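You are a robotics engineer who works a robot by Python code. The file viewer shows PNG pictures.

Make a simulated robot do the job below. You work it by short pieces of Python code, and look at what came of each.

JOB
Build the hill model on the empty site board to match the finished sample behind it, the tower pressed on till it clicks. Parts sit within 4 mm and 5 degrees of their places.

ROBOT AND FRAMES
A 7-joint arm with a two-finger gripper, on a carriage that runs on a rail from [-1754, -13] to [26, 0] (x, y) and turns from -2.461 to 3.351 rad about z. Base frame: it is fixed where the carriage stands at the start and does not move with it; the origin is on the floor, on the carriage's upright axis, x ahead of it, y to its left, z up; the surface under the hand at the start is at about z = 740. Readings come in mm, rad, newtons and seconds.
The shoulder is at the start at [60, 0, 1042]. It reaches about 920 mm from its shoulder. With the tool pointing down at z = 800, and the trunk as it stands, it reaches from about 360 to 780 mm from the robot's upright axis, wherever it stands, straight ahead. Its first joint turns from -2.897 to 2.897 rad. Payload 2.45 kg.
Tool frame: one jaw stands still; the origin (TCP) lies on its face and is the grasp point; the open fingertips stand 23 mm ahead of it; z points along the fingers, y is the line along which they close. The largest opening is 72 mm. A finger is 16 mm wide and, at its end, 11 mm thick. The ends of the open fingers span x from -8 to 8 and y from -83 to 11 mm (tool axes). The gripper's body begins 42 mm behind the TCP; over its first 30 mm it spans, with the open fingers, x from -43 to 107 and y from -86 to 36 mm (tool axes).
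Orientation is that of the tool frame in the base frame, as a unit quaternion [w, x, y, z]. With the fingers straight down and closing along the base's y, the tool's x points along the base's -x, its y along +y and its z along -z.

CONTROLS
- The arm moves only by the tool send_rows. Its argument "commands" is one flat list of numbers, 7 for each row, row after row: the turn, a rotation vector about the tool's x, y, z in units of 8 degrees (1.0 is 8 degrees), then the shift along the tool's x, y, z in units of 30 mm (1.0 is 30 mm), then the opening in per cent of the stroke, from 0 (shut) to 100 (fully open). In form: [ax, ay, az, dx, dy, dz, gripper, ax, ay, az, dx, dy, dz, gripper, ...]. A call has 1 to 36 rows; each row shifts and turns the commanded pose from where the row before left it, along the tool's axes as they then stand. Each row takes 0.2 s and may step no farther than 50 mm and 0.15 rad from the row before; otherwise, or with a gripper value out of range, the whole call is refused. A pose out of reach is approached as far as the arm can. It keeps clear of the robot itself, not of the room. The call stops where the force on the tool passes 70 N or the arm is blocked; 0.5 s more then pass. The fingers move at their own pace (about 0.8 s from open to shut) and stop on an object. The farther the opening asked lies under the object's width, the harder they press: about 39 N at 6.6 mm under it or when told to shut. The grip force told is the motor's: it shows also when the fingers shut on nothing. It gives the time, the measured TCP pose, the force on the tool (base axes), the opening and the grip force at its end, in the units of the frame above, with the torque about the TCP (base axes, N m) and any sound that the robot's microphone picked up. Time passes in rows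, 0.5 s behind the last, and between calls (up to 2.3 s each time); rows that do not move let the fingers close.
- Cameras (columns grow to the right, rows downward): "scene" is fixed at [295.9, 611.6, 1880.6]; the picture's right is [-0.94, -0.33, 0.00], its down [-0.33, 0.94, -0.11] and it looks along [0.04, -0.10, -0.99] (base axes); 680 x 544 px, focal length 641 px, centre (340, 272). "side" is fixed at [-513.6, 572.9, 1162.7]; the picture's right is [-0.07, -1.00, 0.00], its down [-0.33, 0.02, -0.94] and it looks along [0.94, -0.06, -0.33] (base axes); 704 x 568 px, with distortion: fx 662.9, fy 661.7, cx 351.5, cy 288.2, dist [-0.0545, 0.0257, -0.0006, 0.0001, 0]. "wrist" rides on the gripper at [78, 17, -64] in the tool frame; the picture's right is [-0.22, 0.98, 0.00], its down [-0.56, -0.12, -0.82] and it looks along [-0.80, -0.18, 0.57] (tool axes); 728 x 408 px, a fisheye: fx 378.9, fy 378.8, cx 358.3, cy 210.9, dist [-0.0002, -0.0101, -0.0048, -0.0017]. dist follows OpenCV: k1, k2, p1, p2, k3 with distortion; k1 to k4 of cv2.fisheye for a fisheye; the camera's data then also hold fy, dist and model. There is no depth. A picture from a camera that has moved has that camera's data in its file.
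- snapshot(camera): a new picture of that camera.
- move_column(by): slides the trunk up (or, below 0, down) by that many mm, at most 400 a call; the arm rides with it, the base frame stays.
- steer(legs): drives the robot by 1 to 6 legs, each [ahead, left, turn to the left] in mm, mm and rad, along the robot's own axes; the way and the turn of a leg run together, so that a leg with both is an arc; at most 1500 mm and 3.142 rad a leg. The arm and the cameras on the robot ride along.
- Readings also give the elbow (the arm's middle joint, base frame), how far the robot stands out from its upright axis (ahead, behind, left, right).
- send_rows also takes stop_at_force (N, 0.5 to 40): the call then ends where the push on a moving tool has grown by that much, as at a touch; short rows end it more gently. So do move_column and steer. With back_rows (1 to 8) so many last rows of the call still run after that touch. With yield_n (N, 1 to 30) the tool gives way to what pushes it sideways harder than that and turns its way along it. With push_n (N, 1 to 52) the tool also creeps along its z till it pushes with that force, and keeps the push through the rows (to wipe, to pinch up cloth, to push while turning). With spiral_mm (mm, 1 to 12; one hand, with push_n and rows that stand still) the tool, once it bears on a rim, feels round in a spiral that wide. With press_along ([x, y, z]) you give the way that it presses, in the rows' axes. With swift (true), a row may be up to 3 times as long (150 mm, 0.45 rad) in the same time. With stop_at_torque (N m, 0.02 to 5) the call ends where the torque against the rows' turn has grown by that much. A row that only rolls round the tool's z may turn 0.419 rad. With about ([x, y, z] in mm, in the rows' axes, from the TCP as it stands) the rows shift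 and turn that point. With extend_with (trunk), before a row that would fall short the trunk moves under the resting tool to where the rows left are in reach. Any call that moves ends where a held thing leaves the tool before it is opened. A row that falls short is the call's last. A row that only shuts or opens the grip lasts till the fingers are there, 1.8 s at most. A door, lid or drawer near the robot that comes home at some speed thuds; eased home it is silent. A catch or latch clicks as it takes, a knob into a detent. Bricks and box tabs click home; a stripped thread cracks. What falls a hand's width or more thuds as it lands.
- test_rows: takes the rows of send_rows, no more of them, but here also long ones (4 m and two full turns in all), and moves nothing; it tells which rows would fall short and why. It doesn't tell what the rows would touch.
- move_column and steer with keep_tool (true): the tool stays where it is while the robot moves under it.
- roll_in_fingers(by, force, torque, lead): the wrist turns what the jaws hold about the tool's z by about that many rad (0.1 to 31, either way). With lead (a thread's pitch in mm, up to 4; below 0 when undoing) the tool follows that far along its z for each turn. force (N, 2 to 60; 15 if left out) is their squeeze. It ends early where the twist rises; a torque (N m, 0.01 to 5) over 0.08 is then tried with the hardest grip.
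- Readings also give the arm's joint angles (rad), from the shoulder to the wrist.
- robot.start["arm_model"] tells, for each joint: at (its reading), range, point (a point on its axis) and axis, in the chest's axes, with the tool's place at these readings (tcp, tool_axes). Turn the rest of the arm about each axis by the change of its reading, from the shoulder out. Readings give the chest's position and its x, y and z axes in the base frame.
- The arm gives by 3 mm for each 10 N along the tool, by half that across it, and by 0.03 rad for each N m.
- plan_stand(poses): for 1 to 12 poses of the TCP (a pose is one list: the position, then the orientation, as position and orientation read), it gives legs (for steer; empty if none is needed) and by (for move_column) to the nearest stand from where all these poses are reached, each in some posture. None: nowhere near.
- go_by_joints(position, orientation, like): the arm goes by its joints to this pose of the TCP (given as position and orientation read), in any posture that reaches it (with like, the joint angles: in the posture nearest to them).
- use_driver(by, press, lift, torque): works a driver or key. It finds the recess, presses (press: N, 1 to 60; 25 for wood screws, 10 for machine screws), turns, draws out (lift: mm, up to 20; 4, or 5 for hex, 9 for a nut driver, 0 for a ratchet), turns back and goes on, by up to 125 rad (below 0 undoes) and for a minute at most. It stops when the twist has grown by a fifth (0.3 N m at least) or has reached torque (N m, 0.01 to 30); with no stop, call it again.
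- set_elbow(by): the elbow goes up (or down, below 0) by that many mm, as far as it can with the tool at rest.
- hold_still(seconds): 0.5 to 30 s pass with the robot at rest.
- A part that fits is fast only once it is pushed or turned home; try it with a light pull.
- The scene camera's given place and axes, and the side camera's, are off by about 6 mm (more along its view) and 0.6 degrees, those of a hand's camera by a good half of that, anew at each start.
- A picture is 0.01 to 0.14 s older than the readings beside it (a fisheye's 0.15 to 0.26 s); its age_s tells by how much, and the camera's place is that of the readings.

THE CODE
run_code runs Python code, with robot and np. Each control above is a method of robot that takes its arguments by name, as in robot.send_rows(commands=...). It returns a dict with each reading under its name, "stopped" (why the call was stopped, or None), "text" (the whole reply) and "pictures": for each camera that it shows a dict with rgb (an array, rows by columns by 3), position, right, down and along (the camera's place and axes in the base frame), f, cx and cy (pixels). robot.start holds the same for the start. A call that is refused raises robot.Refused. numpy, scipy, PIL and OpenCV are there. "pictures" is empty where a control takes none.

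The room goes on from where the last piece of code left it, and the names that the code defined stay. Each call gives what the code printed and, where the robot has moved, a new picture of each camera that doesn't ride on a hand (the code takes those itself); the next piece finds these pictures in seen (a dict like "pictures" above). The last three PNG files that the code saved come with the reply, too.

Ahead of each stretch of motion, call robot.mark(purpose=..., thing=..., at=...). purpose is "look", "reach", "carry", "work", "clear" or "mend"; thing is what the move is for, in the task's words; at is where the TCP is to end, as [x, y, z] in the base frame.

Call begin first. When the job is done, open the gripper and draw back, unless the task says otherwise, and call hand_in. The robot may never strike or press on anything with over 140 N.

Request:
begin()

```text
The code runs in /workdir/runs/start0.
time_s: 0.0
position: [330.2, 340.5, 1039.2]
orientation: [0.0, 0.0, 1.0, 0.0]
contact_force: [-1.1, -0.3, -0.2]
torque: [-0.02, 0.05, -0.02]
width: 71.9
grasp_force: 0.0
joint angles: [-0.407, 0.398, 0.628, 1.977, -0.572, 1.005, 0.929]
elbow: [221.6, 97.3, 1403.4]
trunk travel left (down, up): [-525.0, 65.0]
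robot x, y, heading: [-2.1, -2.6, -0.002]
stands out: [395.0, 1965.0, 404.0, 218.0]
chest position: [-0.2, -0.4, 1041.4]
chest axes: [[1.0, 0.0, 0.0], [0.0, 1.0, 0.0], [0.0, 0.0, 1.0]]
at 0 s; pictures: scene, side
```

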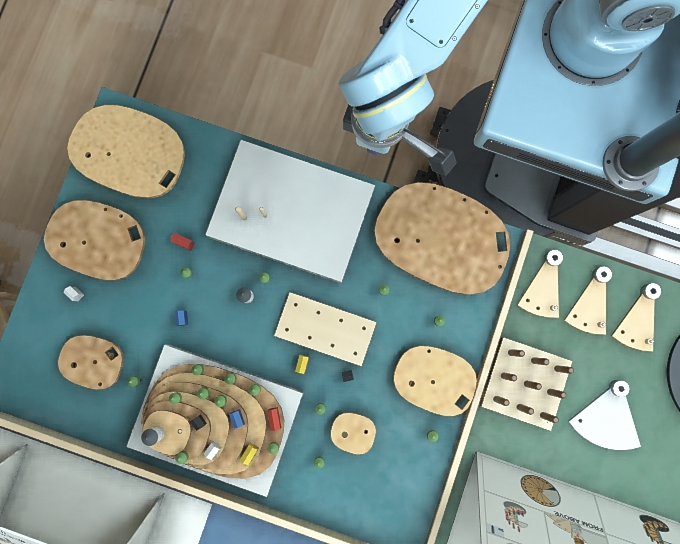

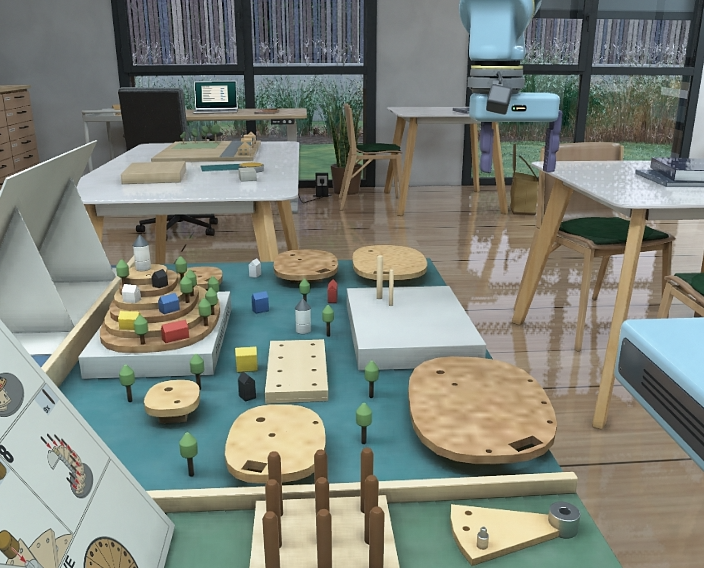

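```python
import numpy as np, cv2, json
from PIL import Image
st=robot.start
print(st.keys())
for k,v in st.items():
    if k!='pictures': print(k, v)
for k,v in st['pictures'].items():
    print(k,{a:b for a,b in v.items() if a!='rgb'})
w=robot.snapshot(camera='wrist')
print(w.keys())
print({a:b for a,b in w['pictures']['wrist'].items() if a!='rgb'})
sc=st['pictures']['scene']['rgb']
def save(a,name,s=1,box=None):
    if box is not None: a=a[box[1]:box[3],box[0]:box[2]]
    a=cv2.resize(a,None,fx=s,fy=s,interpolation=cv2.INTER_CUBIC)
    Image.fromarray(a).save(name)
save(sc,'a.png',6,(115,330,315,510))
save(st['pictures']['side']['rgb'],'b.png',5,(60,220,280,400))
save(w['pictures']['wrist']['rgb'],'c.png',2)
```

```text
dict_keys(['stopped', 'text', 'time_s', 'position', 'orientation', 'contact_force', 'torque', 'width', 'grasp_force', 'joint angles', 'elbow', 'trunk travel left (down, up)', 'robot x, y, heading', 'stands out', 'chest position', 'chest axes', 'pictures', 'arm_model'])
stopped None
text time_s: 0.0
position: [330.2, 340.5, 1039.2]
orientation: [0.0, 0.0, 1.0, 0.0]
contact_force: [-1.1, -0.3, -0.2]
torque: [-0.02, 0.05, -0.02]
width: 71.9
grasp_force: 0.0
joint angles: [-0.407, 0.398, 0.628, 1.977, -0.572, 1.005, 0.929]
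elbow: [221.6, 97.3, 1403.4]
trunk travel left (down, up): [-525.0, 65.0]
robot x, y, heading: [-2.1, -2.6, -0.002]
stands out: [395.0, 1965.0, 404.0, 218.0]
chest position: [-0.2, -0.4, 1041.4]
chest axes: [[1.0, 0.0, 0.0], [0.0, 1.0, 0.0], [0.0, 0.0, 1.0]]
time_s 0.0
position [330.2, 340.5, 1039.2]
orientation [0.0, 0.0, 1.0, 0.0]
contact_force [-1.1, -0.3, -0.2]
torque [-0.02, 0.05, -0.02]
width 71.9
grasp_force 0.0
joint angles [-0.407, 0.398, 0.628, 1.977, -0.572, 1.005, 0.929]
elbow [221.6, 97.3, 1403.4]
trunk travel left (down, up) [-525.0, 65.0]
robot x, y, heading [-2.1, -2.6, -0.002]
stands out [395.0, 1965.0, 404.0, 218.0]
chest position [-0.2, -0.4, 1041.4]
chest axes [[1.0, 0.0, 0.0], [0.0, 1.0, 0.0], [0.0, 0.0, 1.0]]
arm_model {'at': [-0.40596, 0.39706, 0.62797, 1.97711, -0.57194, 1.00479, 0.92869], 'range': [[-2.86234, 2.86234], [-1.46608, 2.05949], [-2.56563, 2.56563], [0.03491, 2.56563], [-2.86234, 2.86234], [-2.86234, 2.86234], [-3.00197, 3.00197]], 'point': [[60.0, 0.0, -168.4], [60.0, 0.0, 0.0], [103.3, 18.6, 112.3], [221.6, 94.0, 362.3], [269.6, 185.2, 322.4], [330.4, 340.8, 178.7], [330.4, 340.9, 108.7]], 'axis': [[0.0, 0.0, -1.0], [-0.395, 0.9187, 0.0], [0.3553, 0.1528, 0.9222], [-0.8173, 0.5295, 0.2272], [0.2762, 0.7062, -0.652], [-0.694, 0.5183, -0.4998], [-0.0002, 0.0005, -1.0]], 'slides': [False, False, False, False, False, False, False], 'tcp': [330.4, 340.9, -2.9], 'tool_axes': [[-1.0, -0.0006, 0.0002], [-0.0006, 1.0, 0.0005], [-0.0002, 0.0005, -1.0]]}
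scene {'position': array([ 295.9,  611.6, 1880.6]), 'right': array([-0.9427, -0.3336,  0.    ]), 'down': array([-0.3316,  0.9372, -0.108 ]), 'along': array([ 0.036 , -0.1019, -0.9941]), 'f': 640.9, 'cx': 340.0, 'cy': 272.0, 'age_s': 0.111}
wrist {'position': array([ 250.6,  359. , 1104. ]), 'right': array([ 2.175e-01,  9.761e-01, -5.000e-04]), 'down': array([ 0.5607, -0.1246,  0.8186]), 'along': array([ 0.7989, -0.1784, -0.5743]), 'f': 378.9, 'cx': 358.3, 'cy': 210.9, 'fy': 378.8, 'dist': array([-0.0002, -0.0101, -0.0048, -0.0017]), 'model': 'fisheye', 'age_s': 0.208}
side {'position': array([-513.6,  572.9, 1162.7]), 'right': array([-0.0655, -0.9979,  0.    ]), 'down': array([-0.3323,  0.0218, -0.9429]), 'along': array([ 0.9409, -0.0618, -0.333 ]), 'f': 662.9, 'cx': 351.5, 'cy': 288.2, 'fy': 661.7, 'dist': array([-0.0545,  0.0257, -0.0006,  0.0001,  0.    ]), 'model': 'radial', 'age_s': 0.111}
dict_keys(['stopped', 'text', 'taken', 'pictures'])
{'position': array([ 250.6,  359. , 1104. ]), 'right': array([ 2.175e-01,  9.761e-01, -5.000e-04]), 'down': array([ 0.5607, -0.1246,  0.8186]), 'along': array([ 0.7989, -0.1784, -0.5743]), 'f': 378.9, 'cx': 358.3, 'cy': 210.9, 'fy': 378.8, 'dist': array([-0.0002, -0.0101, -0.0048, -0.0017]), 'model': 'fisheye', 'age_s': 0.208}
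at 0 s; pictures: a.png, b.png, c.png
```

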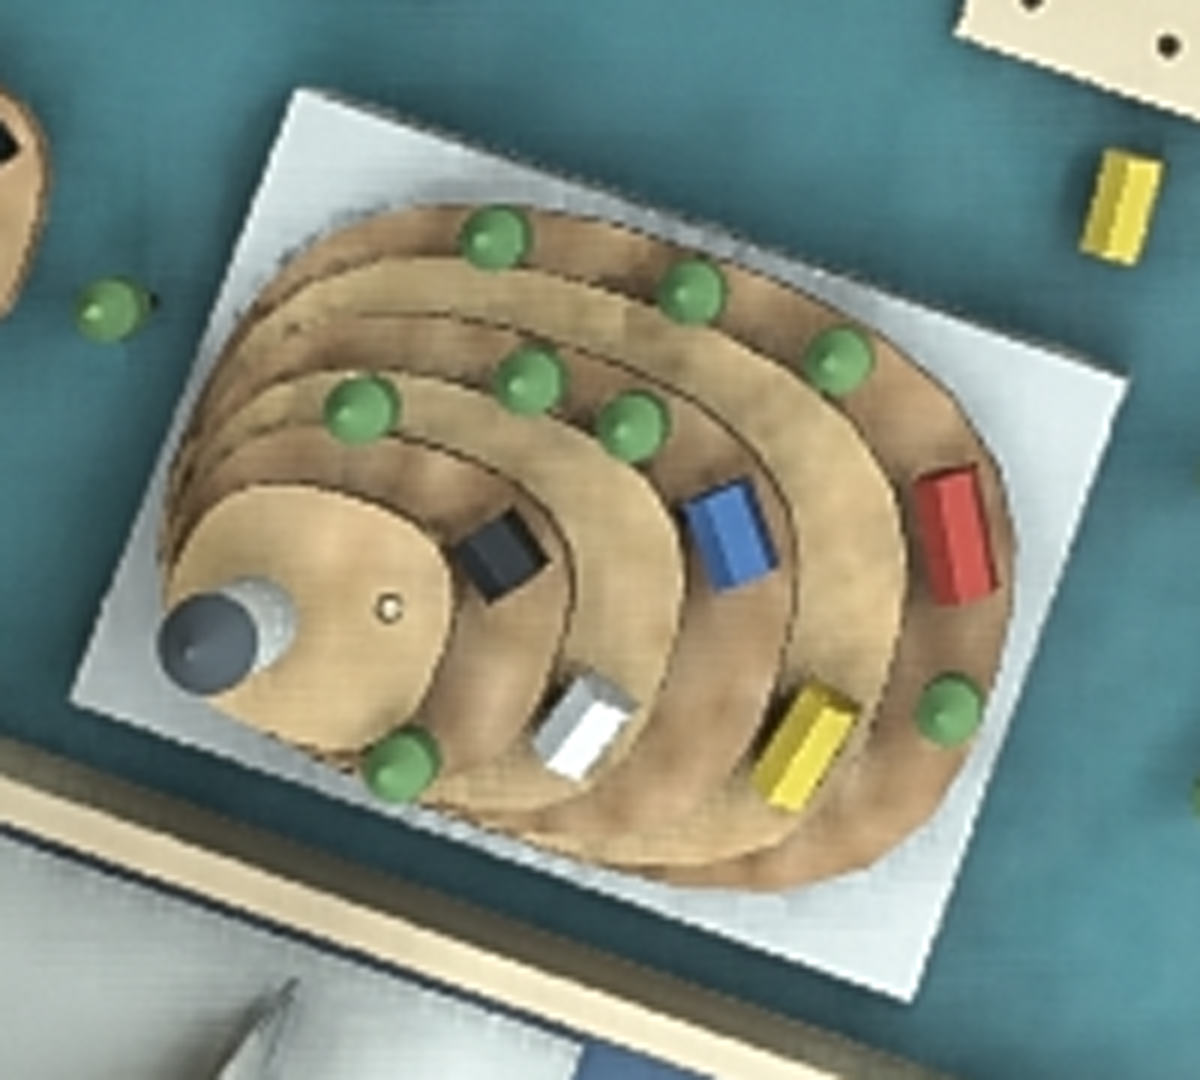

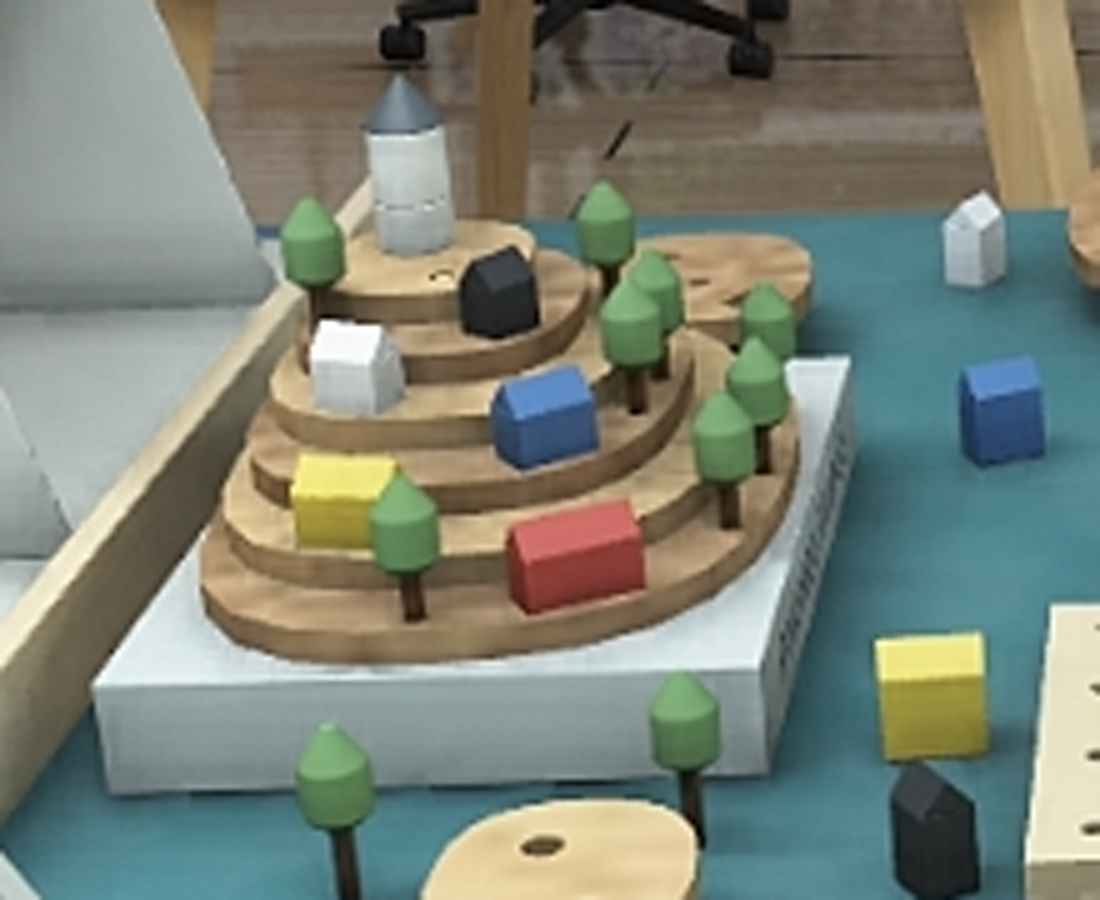

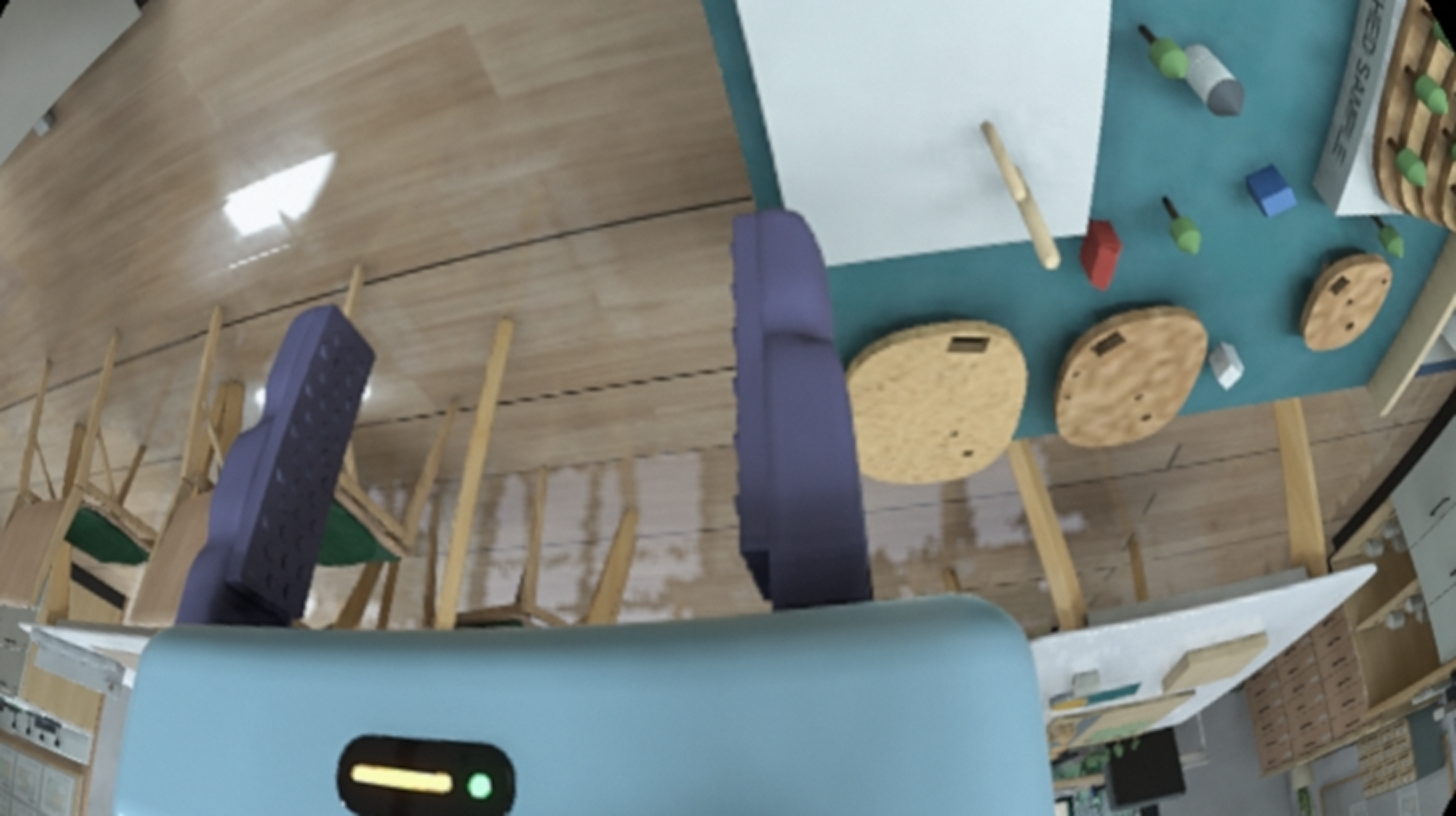

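```python
sd=st['pictures']['side']['rgb']
s2=robot.snapshot(camera='scene')['pictures']['scene']['rgb']
print(np.abs(s2.astype(int)-sc).mean())
save(sc,'a.png',5,(30,80,300,400))
save(sc,'b.png',5,(260,130,530,480))
save(sd,'c.png',3,(100,230,600,520))
```

```text
0.8064374279123414
at 0 s; pictures: a.png, b.png, c.png
```

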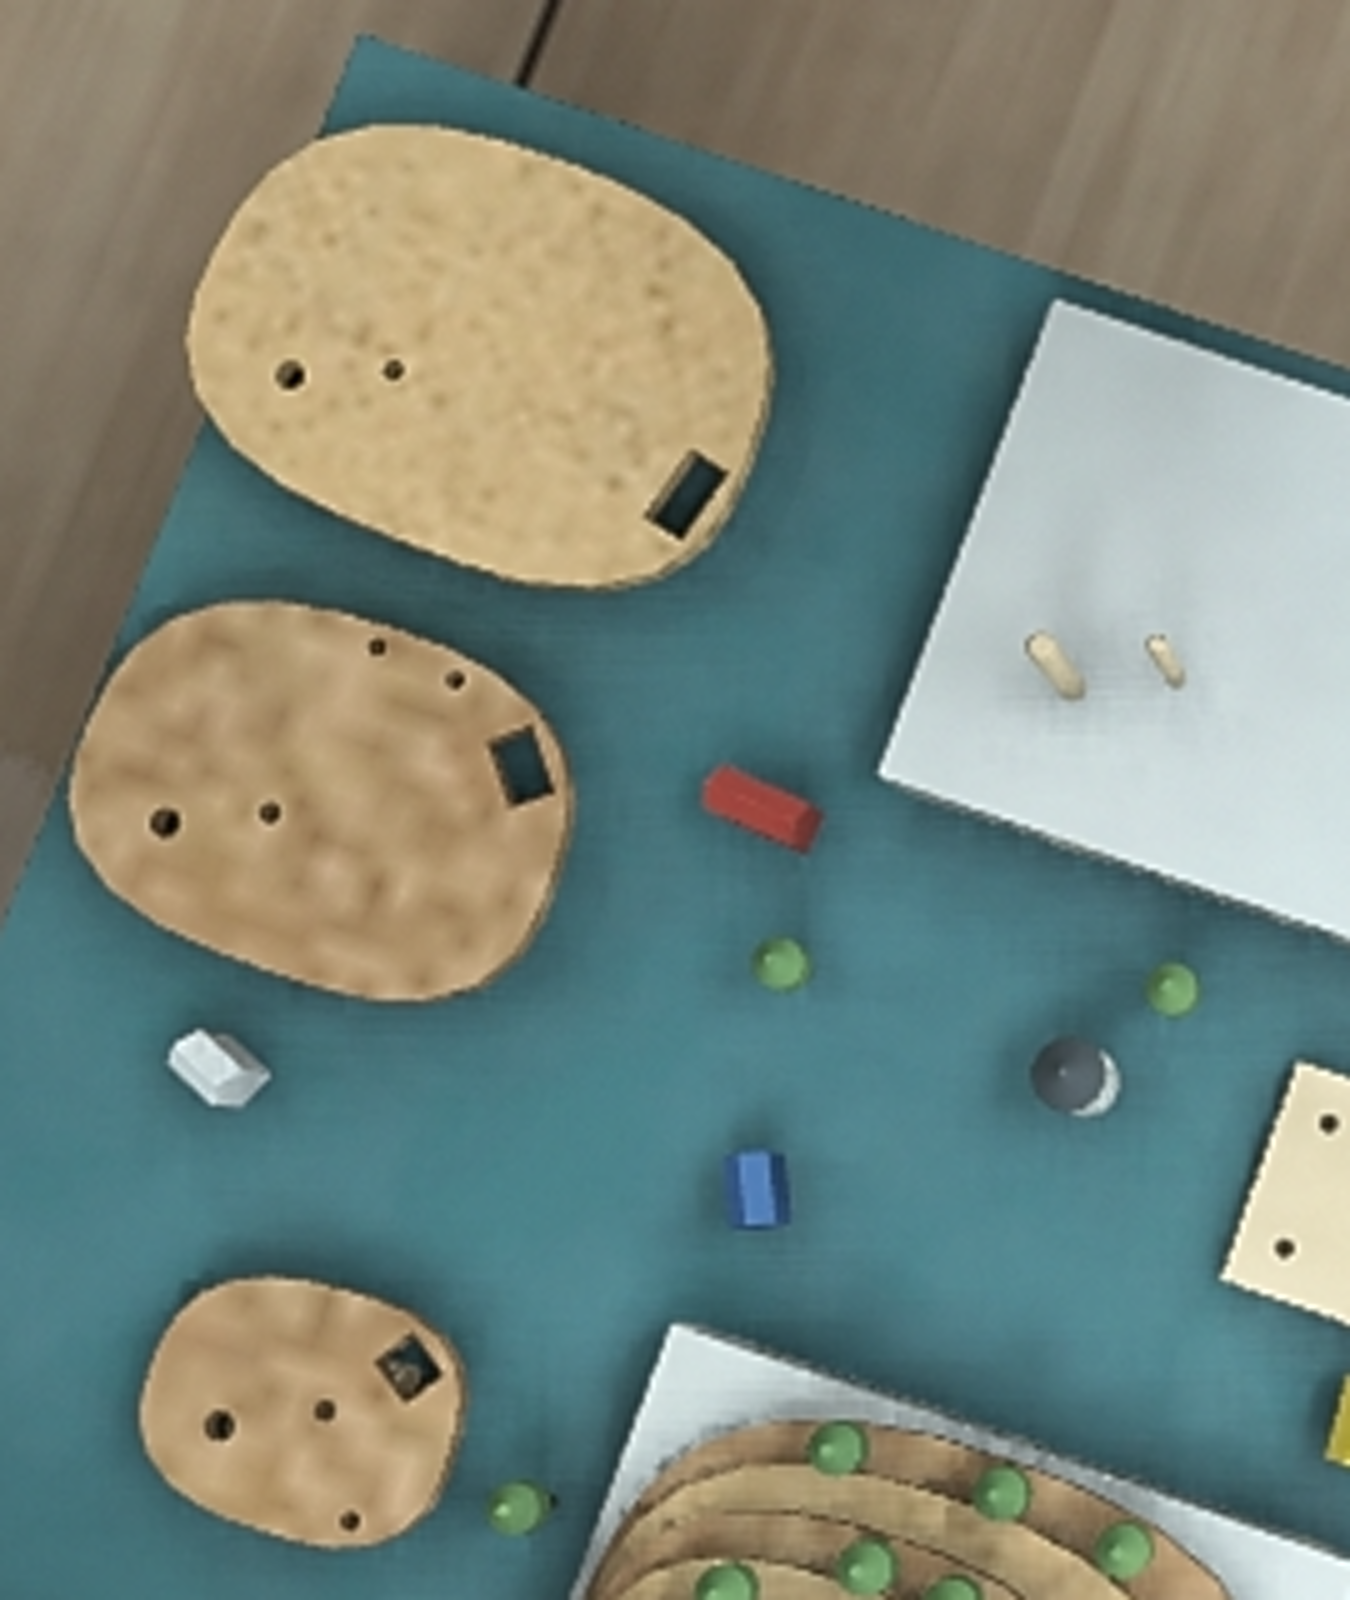

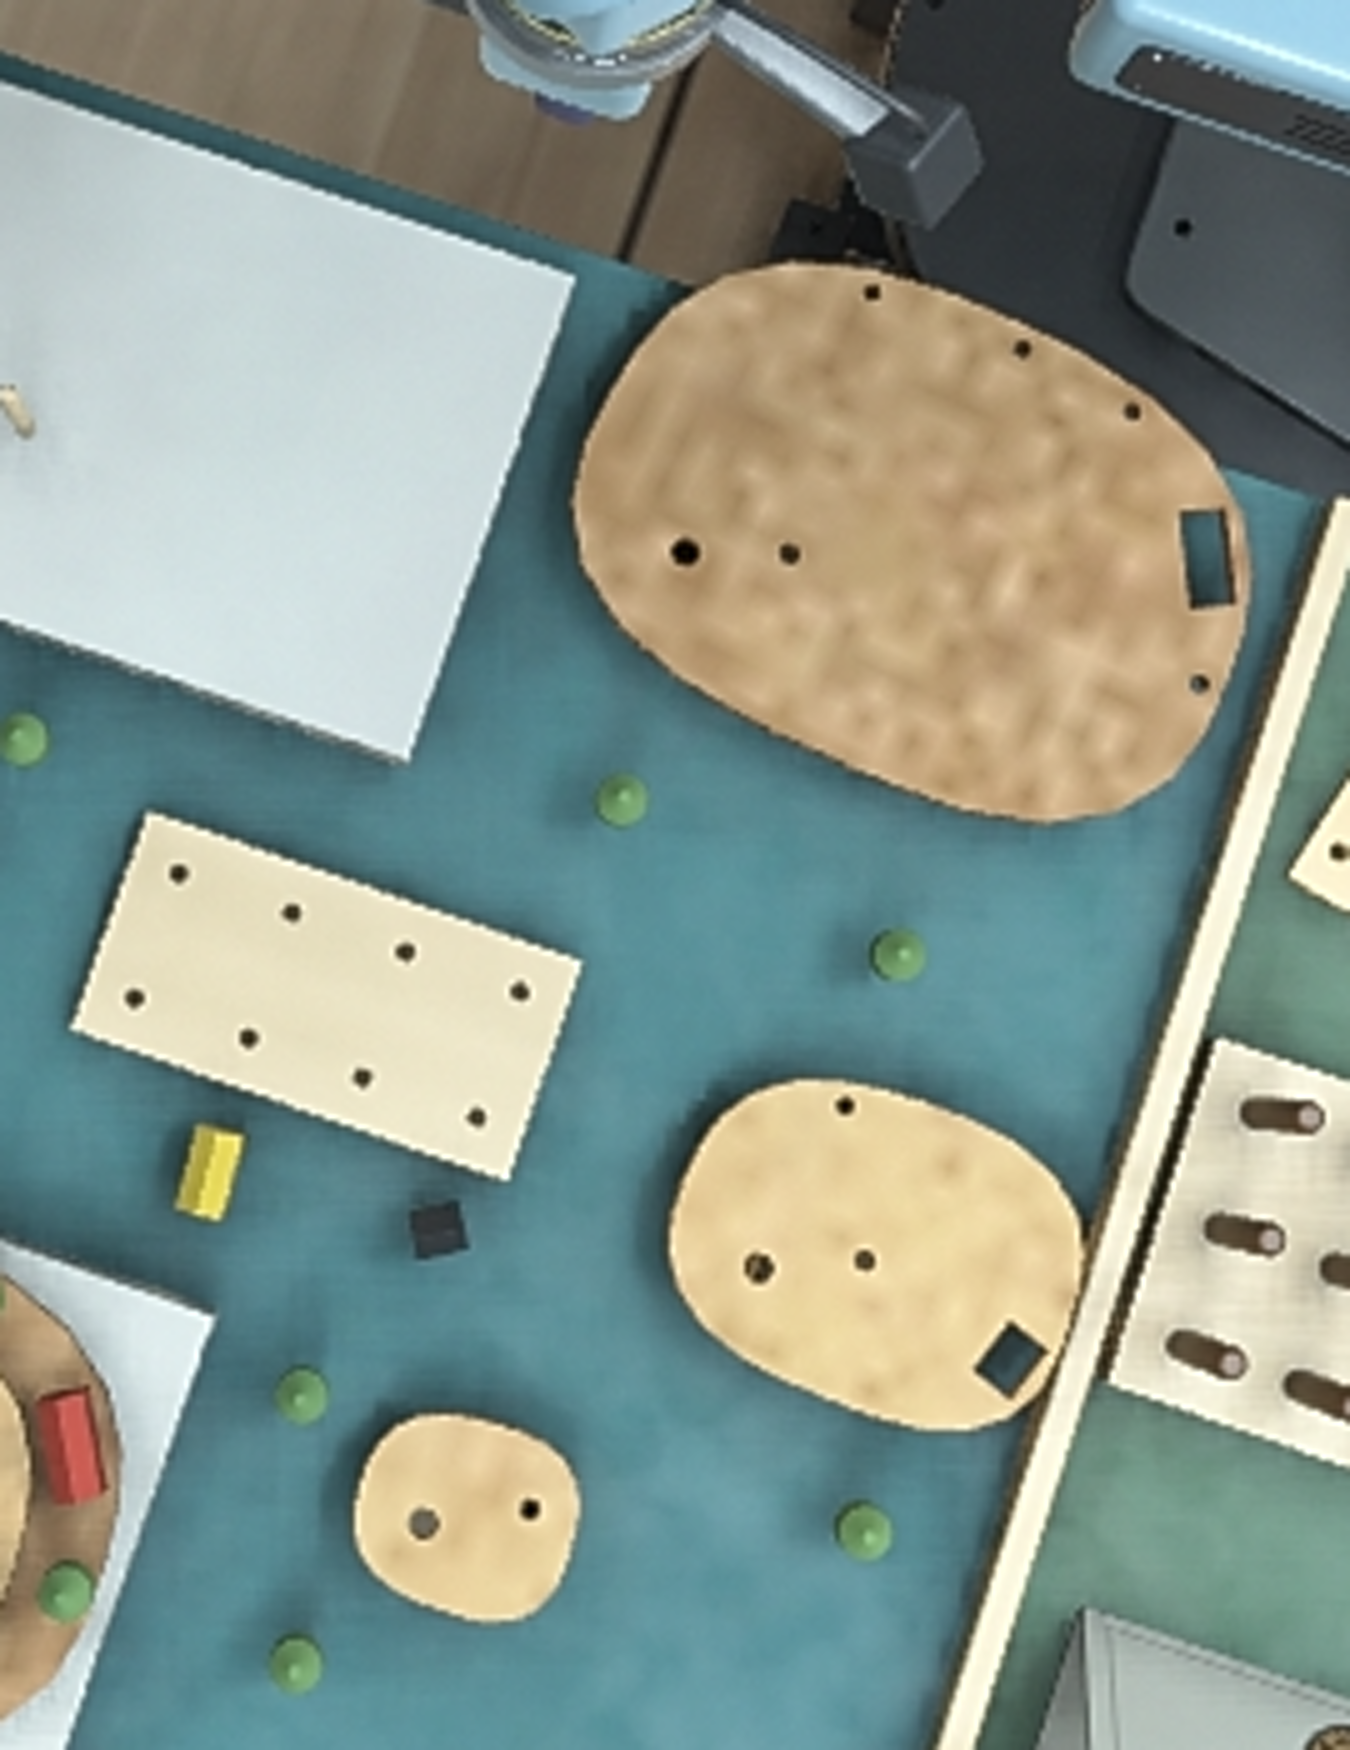

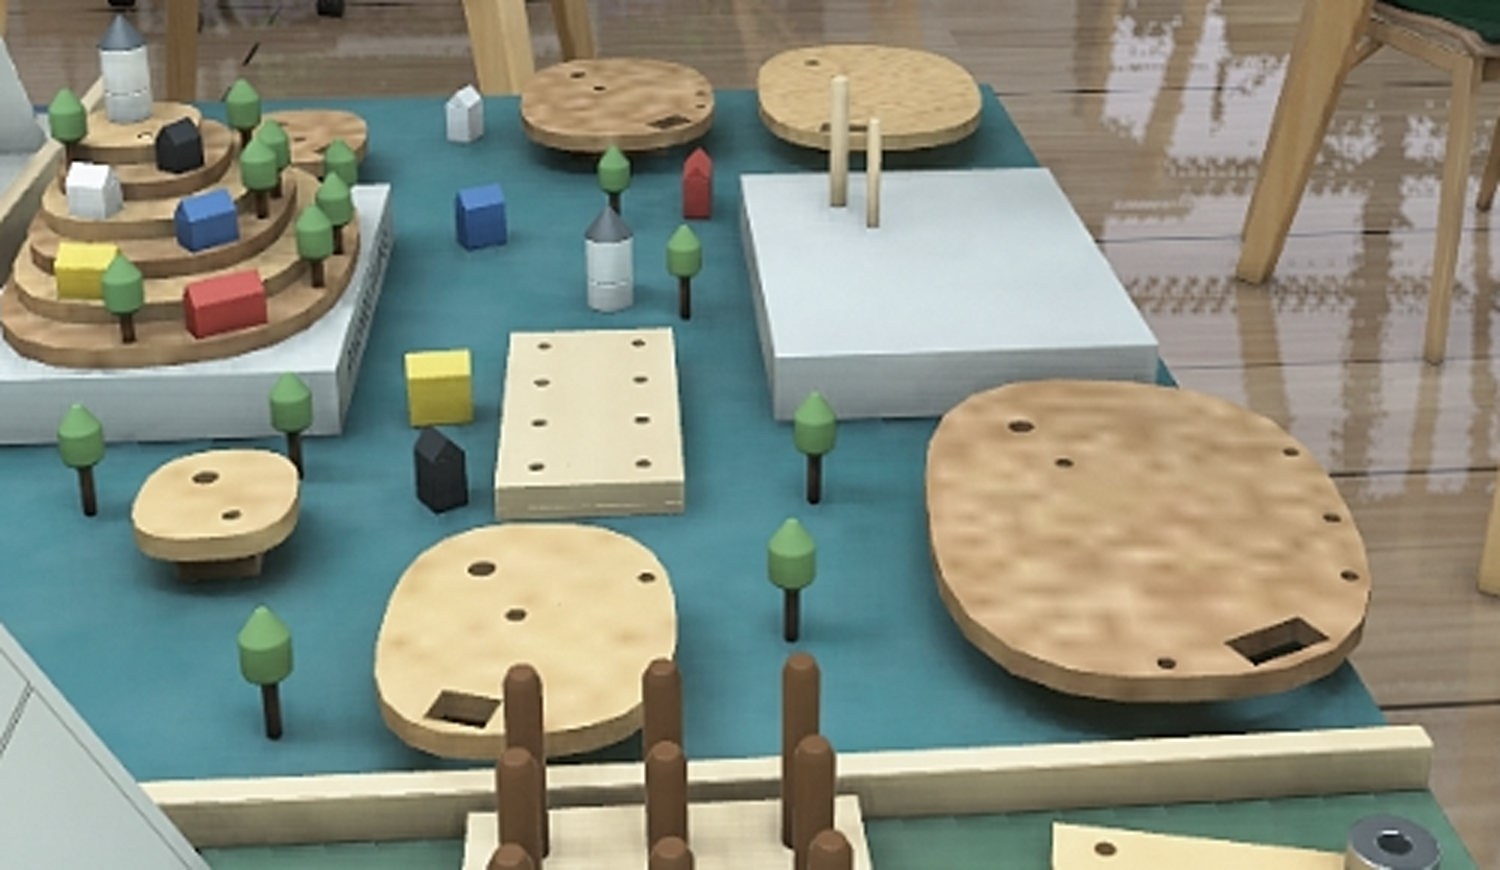

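```python
from scipy.spatial.transform import Rotation as Rot
from scipy.optimize import least_squares
from PIL import ImageDraw
def camR(c): 
    M=np.array([c['right'],c['down'],c['along']],float)
    U,S,Vt=np.linalg.svd(M); return U@Vt
def proj(c,P):
    P=np.atleast_2d(np.array(P,float)); q=(P-np.array(c['position']))@camR(c).T
    fx=c['f']; fy=c.get('fy',fx); m=c.get('model')
    if m=='fisheye':
        r=np.hypot(q[:,0],q[:,1])+1e-12; th=np.arctan2(r,q[:,2]); k=c['dist']
        td=th*(1+k[0]*th**2+k[1]*th**4+k[2]*th**6+k[3]*th**8)
        x=q[:,0]/r*td; y=q[:,1]/r*td
    else:
        x=q[:,0]/q[:,2]; y=q[:,1]/q[:,2]
        if m=='radial':
            k1,k2,p1,p2,k3=c['dist']; r2=x*x+y*y; g=1+k1*r2+k2*r2*r2+k3*r2**3
            x,y=x*g+2*p1*x*y+p2*(r2+2*x*x), y*g+p1*(r2+2*y*y)+2*p2*x*y
    return np.stack([fx*x+c['cx'],fy*y+c['cy']],1)
def ray(c,uv):
    uv=np.atleast_2d(np.array(uv,float)); fx=c['f']; fy=c.get('fy',fx); m=c.get('model')
    x=(uv[:,0]-c['cx'])/fx; y=(uv[:,1]-c['cy'])/fy
    if m=='fisheye':
        td=np.hypot(x,y)+1e-12; th=td.copy(); k=c['dist']
        for _ in range(30): th=td/(1+k[0]*th**2+k[1]*th**4+k[2]*th**6+k[3]*th**8)
        d=np.stack([x/td*np.sin(th),y/td*np.sin(th),np.cos(th)],1)
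    else:
        if m=='radial':
            k1,k2,p1,p2,k3=c['dist']; x0,y0=x.copy(),y.copy()
            for _ in range(20):
                r2=x*x+y*y; g=1+k1*r2+k2*r2*r2+k3*r2**3
                x,y=(x0-2*p1*x*y-p2*(r2+2*x*x))/g,(y0-p1*(r2+2*y*y)-2*p2*x*y)/g
        d=np.stack([x,y,np.ones_like(x)],1); d/=np.linalg.norm(d,axis=1)[:,None]
    return d@camR(c)
def hit(c,uv,z):
    d=ray(c,uv); p=np.array(c['position'],float); t=(z-p[2])/d[:,2]; return p+d*t[:,None]
def tri(obs):
    A=np.zeros((3,3)); b=np.zeros(3)
    for c,uv in obs:
        d=ray(c,uv)[0]; M=np.eye(3)-np.outer(d,d); A+=M; b+=M@np.array(c['position'])
    return np.linalg.solve(A,b)
def avg(cam,n=8):
    ps=[robot.snapshot(camera=cam)['pictures'][cam] for _ in range(n)]
    c=dict(ps[-1]); c['rgb']=np.clip(np.mean([p['rgb'].astype(float) for p in ps],0)+.5,0,255).astype(np.uint8); return c
def crop(a,cx,cy,h=12,s=12,grid=5):
    x0=int(round(cx))-h; y0=int(round(cy))-h
    p=cv2.copyMakeBorder(a,100,100,100,100,cv2.BORDER_CONSTANT)[y0+100:y0+101+2*h,x0+100:x0+101+2*h]
    im=Image.fromarray(cv2.resize(p,None,fx=s,fy=s,interpolation=cv2.INTER_CUBIC)); d=ImageDraw.Draw(im)
    for x in range(x0,x0+2*h+1):
        if x%grid==0: X=(x-x0+.5)*s; d.line([X,0,X,8],fill=(255,0,0)); d.text((X+2,8),str(x),fill=(255,0,0))
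    for y in range(y0,y0+2*h+1):
        if y%grid==0: Y=(y-y0+.5)*s; d.line([0,Y,8,Y],fill=(255,0,0)); d.text((9,Y-5),str(y),fill=(255,0,0))
    X=(cx-x0+.5)*s; Y=(cy-y0+.5)*s; d.line([X-4,Y,X+4,Y],fill=(255,0,255)); d.line([X,Y-4,X,Y+4],fill=(255,0,255))
    return np.array(im)
def sheet(ims,name,n=5):
    h,w=ims[0].shape[:2]; rows=(len(ims)+n-1)//n; S=np.zeros((rows*(h+4),n*(w+4),3),np.uint8)
    for i,m in enumerate(ims): S[(i//n)*(h+4):(i//n)*(h+4)+h,(i%n)*(w+4):(i%n)*(w+4)+w]=m
    Image.fromarray(S).save(name)
SC0=avg('scene'); SD0=avg('side'); W0=avg('wrist')
np.set_printoptions(precision=2,suppress=True,linewidth=160)
def A(x,y): return (30+x/5-.4,80+y/5-.4)
def B(x,y): return (260+x/5-.4,130+y/5-.4)
def C(x,y): return (100+x/3-.33,230+y/3-.33)
pairs={'board_far_near':(A(1056,298),C(1048,170)),'board_far_left':(A(879,774),C(741,177)),'board_nr':(B(576,277),C(1157,342)),'board_nl':(B(409,761),C(776,357)),
'pinL_top':(A(1040,644),C(840,76)),'pinL_bot':(A(1072,688),C(838,204)),'pinS_top':(A(1157,643),C(874,118)),'pinS_bot':(A(1175,680),C(873,225)),
'p1L':(B(685,552),C(1021,427)),'p1S':(B(790,553),C(1064,463)),'p1t1':(B(872,292),C(1291,452)),'p1t2':(B(1023,349),C(1331,518)),'p1t3':(B(1132,411),C(1349,576)),'p1t4':(B(1199,683),C(1166,663)),
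'p4L':(B(759,1268),C(482,569)),'p4S':(B(864,1260),C(516,615)),'p4t':(B(845,1105),C(647,577)),
'p6L':(B(424,1523),C(205,477)),'p6S':(B(530,1509),C(231,515)),
'p2L':(A(290,375),C(812,63)),'p3L':(A(165,822),C(577,75)),'p3S':(A(270,813),C(599,88)),
'rack1':(B(179,873),C(638,343)),'rack2':(B(520,991),C(643,463)),'rack3':(B(135,998),C(544,346)),'rack4':(B(477,1117),C(537,467)),
'table':(A(360,34),C(989,86)),'treeA':(B(623,797),C(815,392)),'treeB':(B(904,954),C(792,518)),'treeC':(B(868,1534),C(262,605)),'tower':(A(1063,1072),C(609,205))}
for k,(a,b) in pairs.items():
    P=tri([(SC0,a),(SD0,b)]); print(k,P,proj(SC0,P)[0]-a,proj(SD0,P)[0]-b)
save(SD0['rgb'],'a.png',6,(390,330,590,490))
save(SD0['rgb'],'b.png',8,(240,230,440,340))
save(SD0['rgb'],'c.png',7,(130,360,340,500))
```

```text
board_far_near [580.99 330.52 774.35] [ 0.69 -1.41] [-1.55  0.26]
board_far_left [579.57 512.03 774.95] [ 0.51 -1.29] [-1.38  0.12]
board_nr [329.13 330.19 776.1 ] [ 0.73 -1.32] [-1.85  0.32]
board_nl [327.88 510.83 774.77] [ 0.58 -1.48] [-1.96  0.18]
pinL_top [525.54 460.87 851.49] [ 0.62 -1.45] [-1.55  0.19]
pinL_bot [526.27 460.93 776.43] [ 0.59 -1.39] [-1.56  0.18]
pinS_top [492.21 445.8  837.67] [ 0.59 -1.34] [-1.5   0.19]
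pinS_bot [493.31 445.68 775.89] [ 0.71 -1.63] [-1.89  0.23]
p1L [261.02 408.29 768.34] [ 0.74 -1.5 ] [-2.21  0.31]
p1S [226.13 396.48 768.46] [ 0.73 -1.42] [-2.2   0.32]
p1t1 [228.48 297.86 768.55] [ 0.96 -1.56] [-2.5   0.45]
p1t2 [171.56 299.67 768.37] [ 0.95 -1.47] [-2.55  0.45]
p1t3 [128.16 307.67 767.84] [ 1.02 -1.56] [-2.85  0.49]
p1t4 [ 76.25 391.97 767.44] [ 0.84 -1.48] [-2.79  0.39]
p4L [157.   635.66 767.73] [ 0.27 -1.06] [-1.63  0.06]
p4S [123.85 621.12 767.41] [ 0.27 -1.04] [-1.66  0.08]
p4t [146.83 572.96 767.9 ] [ 0.39 -1.19] [-1.89  0.13]
p6L [236.9  755.26 768.64] [ 0.12 -0.7 ] [-0.96 -0.02]
p6S [204.46 738.81 768.17] [ 0.13 -0.76] [-1.08 -0.01]
p2L [829.03 447.23 770.67] [ 0.52 -1.25] [-1.13  0.13]
p3L [810.28 611.49 770.82] [ 0.37 -1.01] [-0.91  0.04]
p3S [776.61 596.15 771.31] [ 0.4  -1.08] [-0.99  0.05]
rack1 [391.58 574.02 755.22] [ 0.38 -1.11] [-1.38  0.09]
rack2 [264.99 573.08 754.62] [ 0.36 -1.09] [-1.52  0.1 ]
rack3 [391.26 620.43 755.12] [ 0.33 -1.05] [-1.29  0.05]
rack4 [264.76 619.35 754.34] [ 0.33 -1.14] [-1.58  0.07]
table [868.1  313.35 739.08] [ 0.62 -1.38] [-1.25  0.2 ]
treeA [254.47 499.64 791.59] [ 0.6  -1.47] [-2.1   0.21]
treeB [147.16 518.35 791.07] [ 0.57 -1.45] [-2.33  0.21]
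treeC [ 97.58 706.6  790.96] [ 0.1  -0.62] [-1.    0.01]
tower [479.02 588.41 796.52] [ 0.53 -1.55] [-1.75  0.09]
at 0 s; pictures: a.png, b.png, c.png
```

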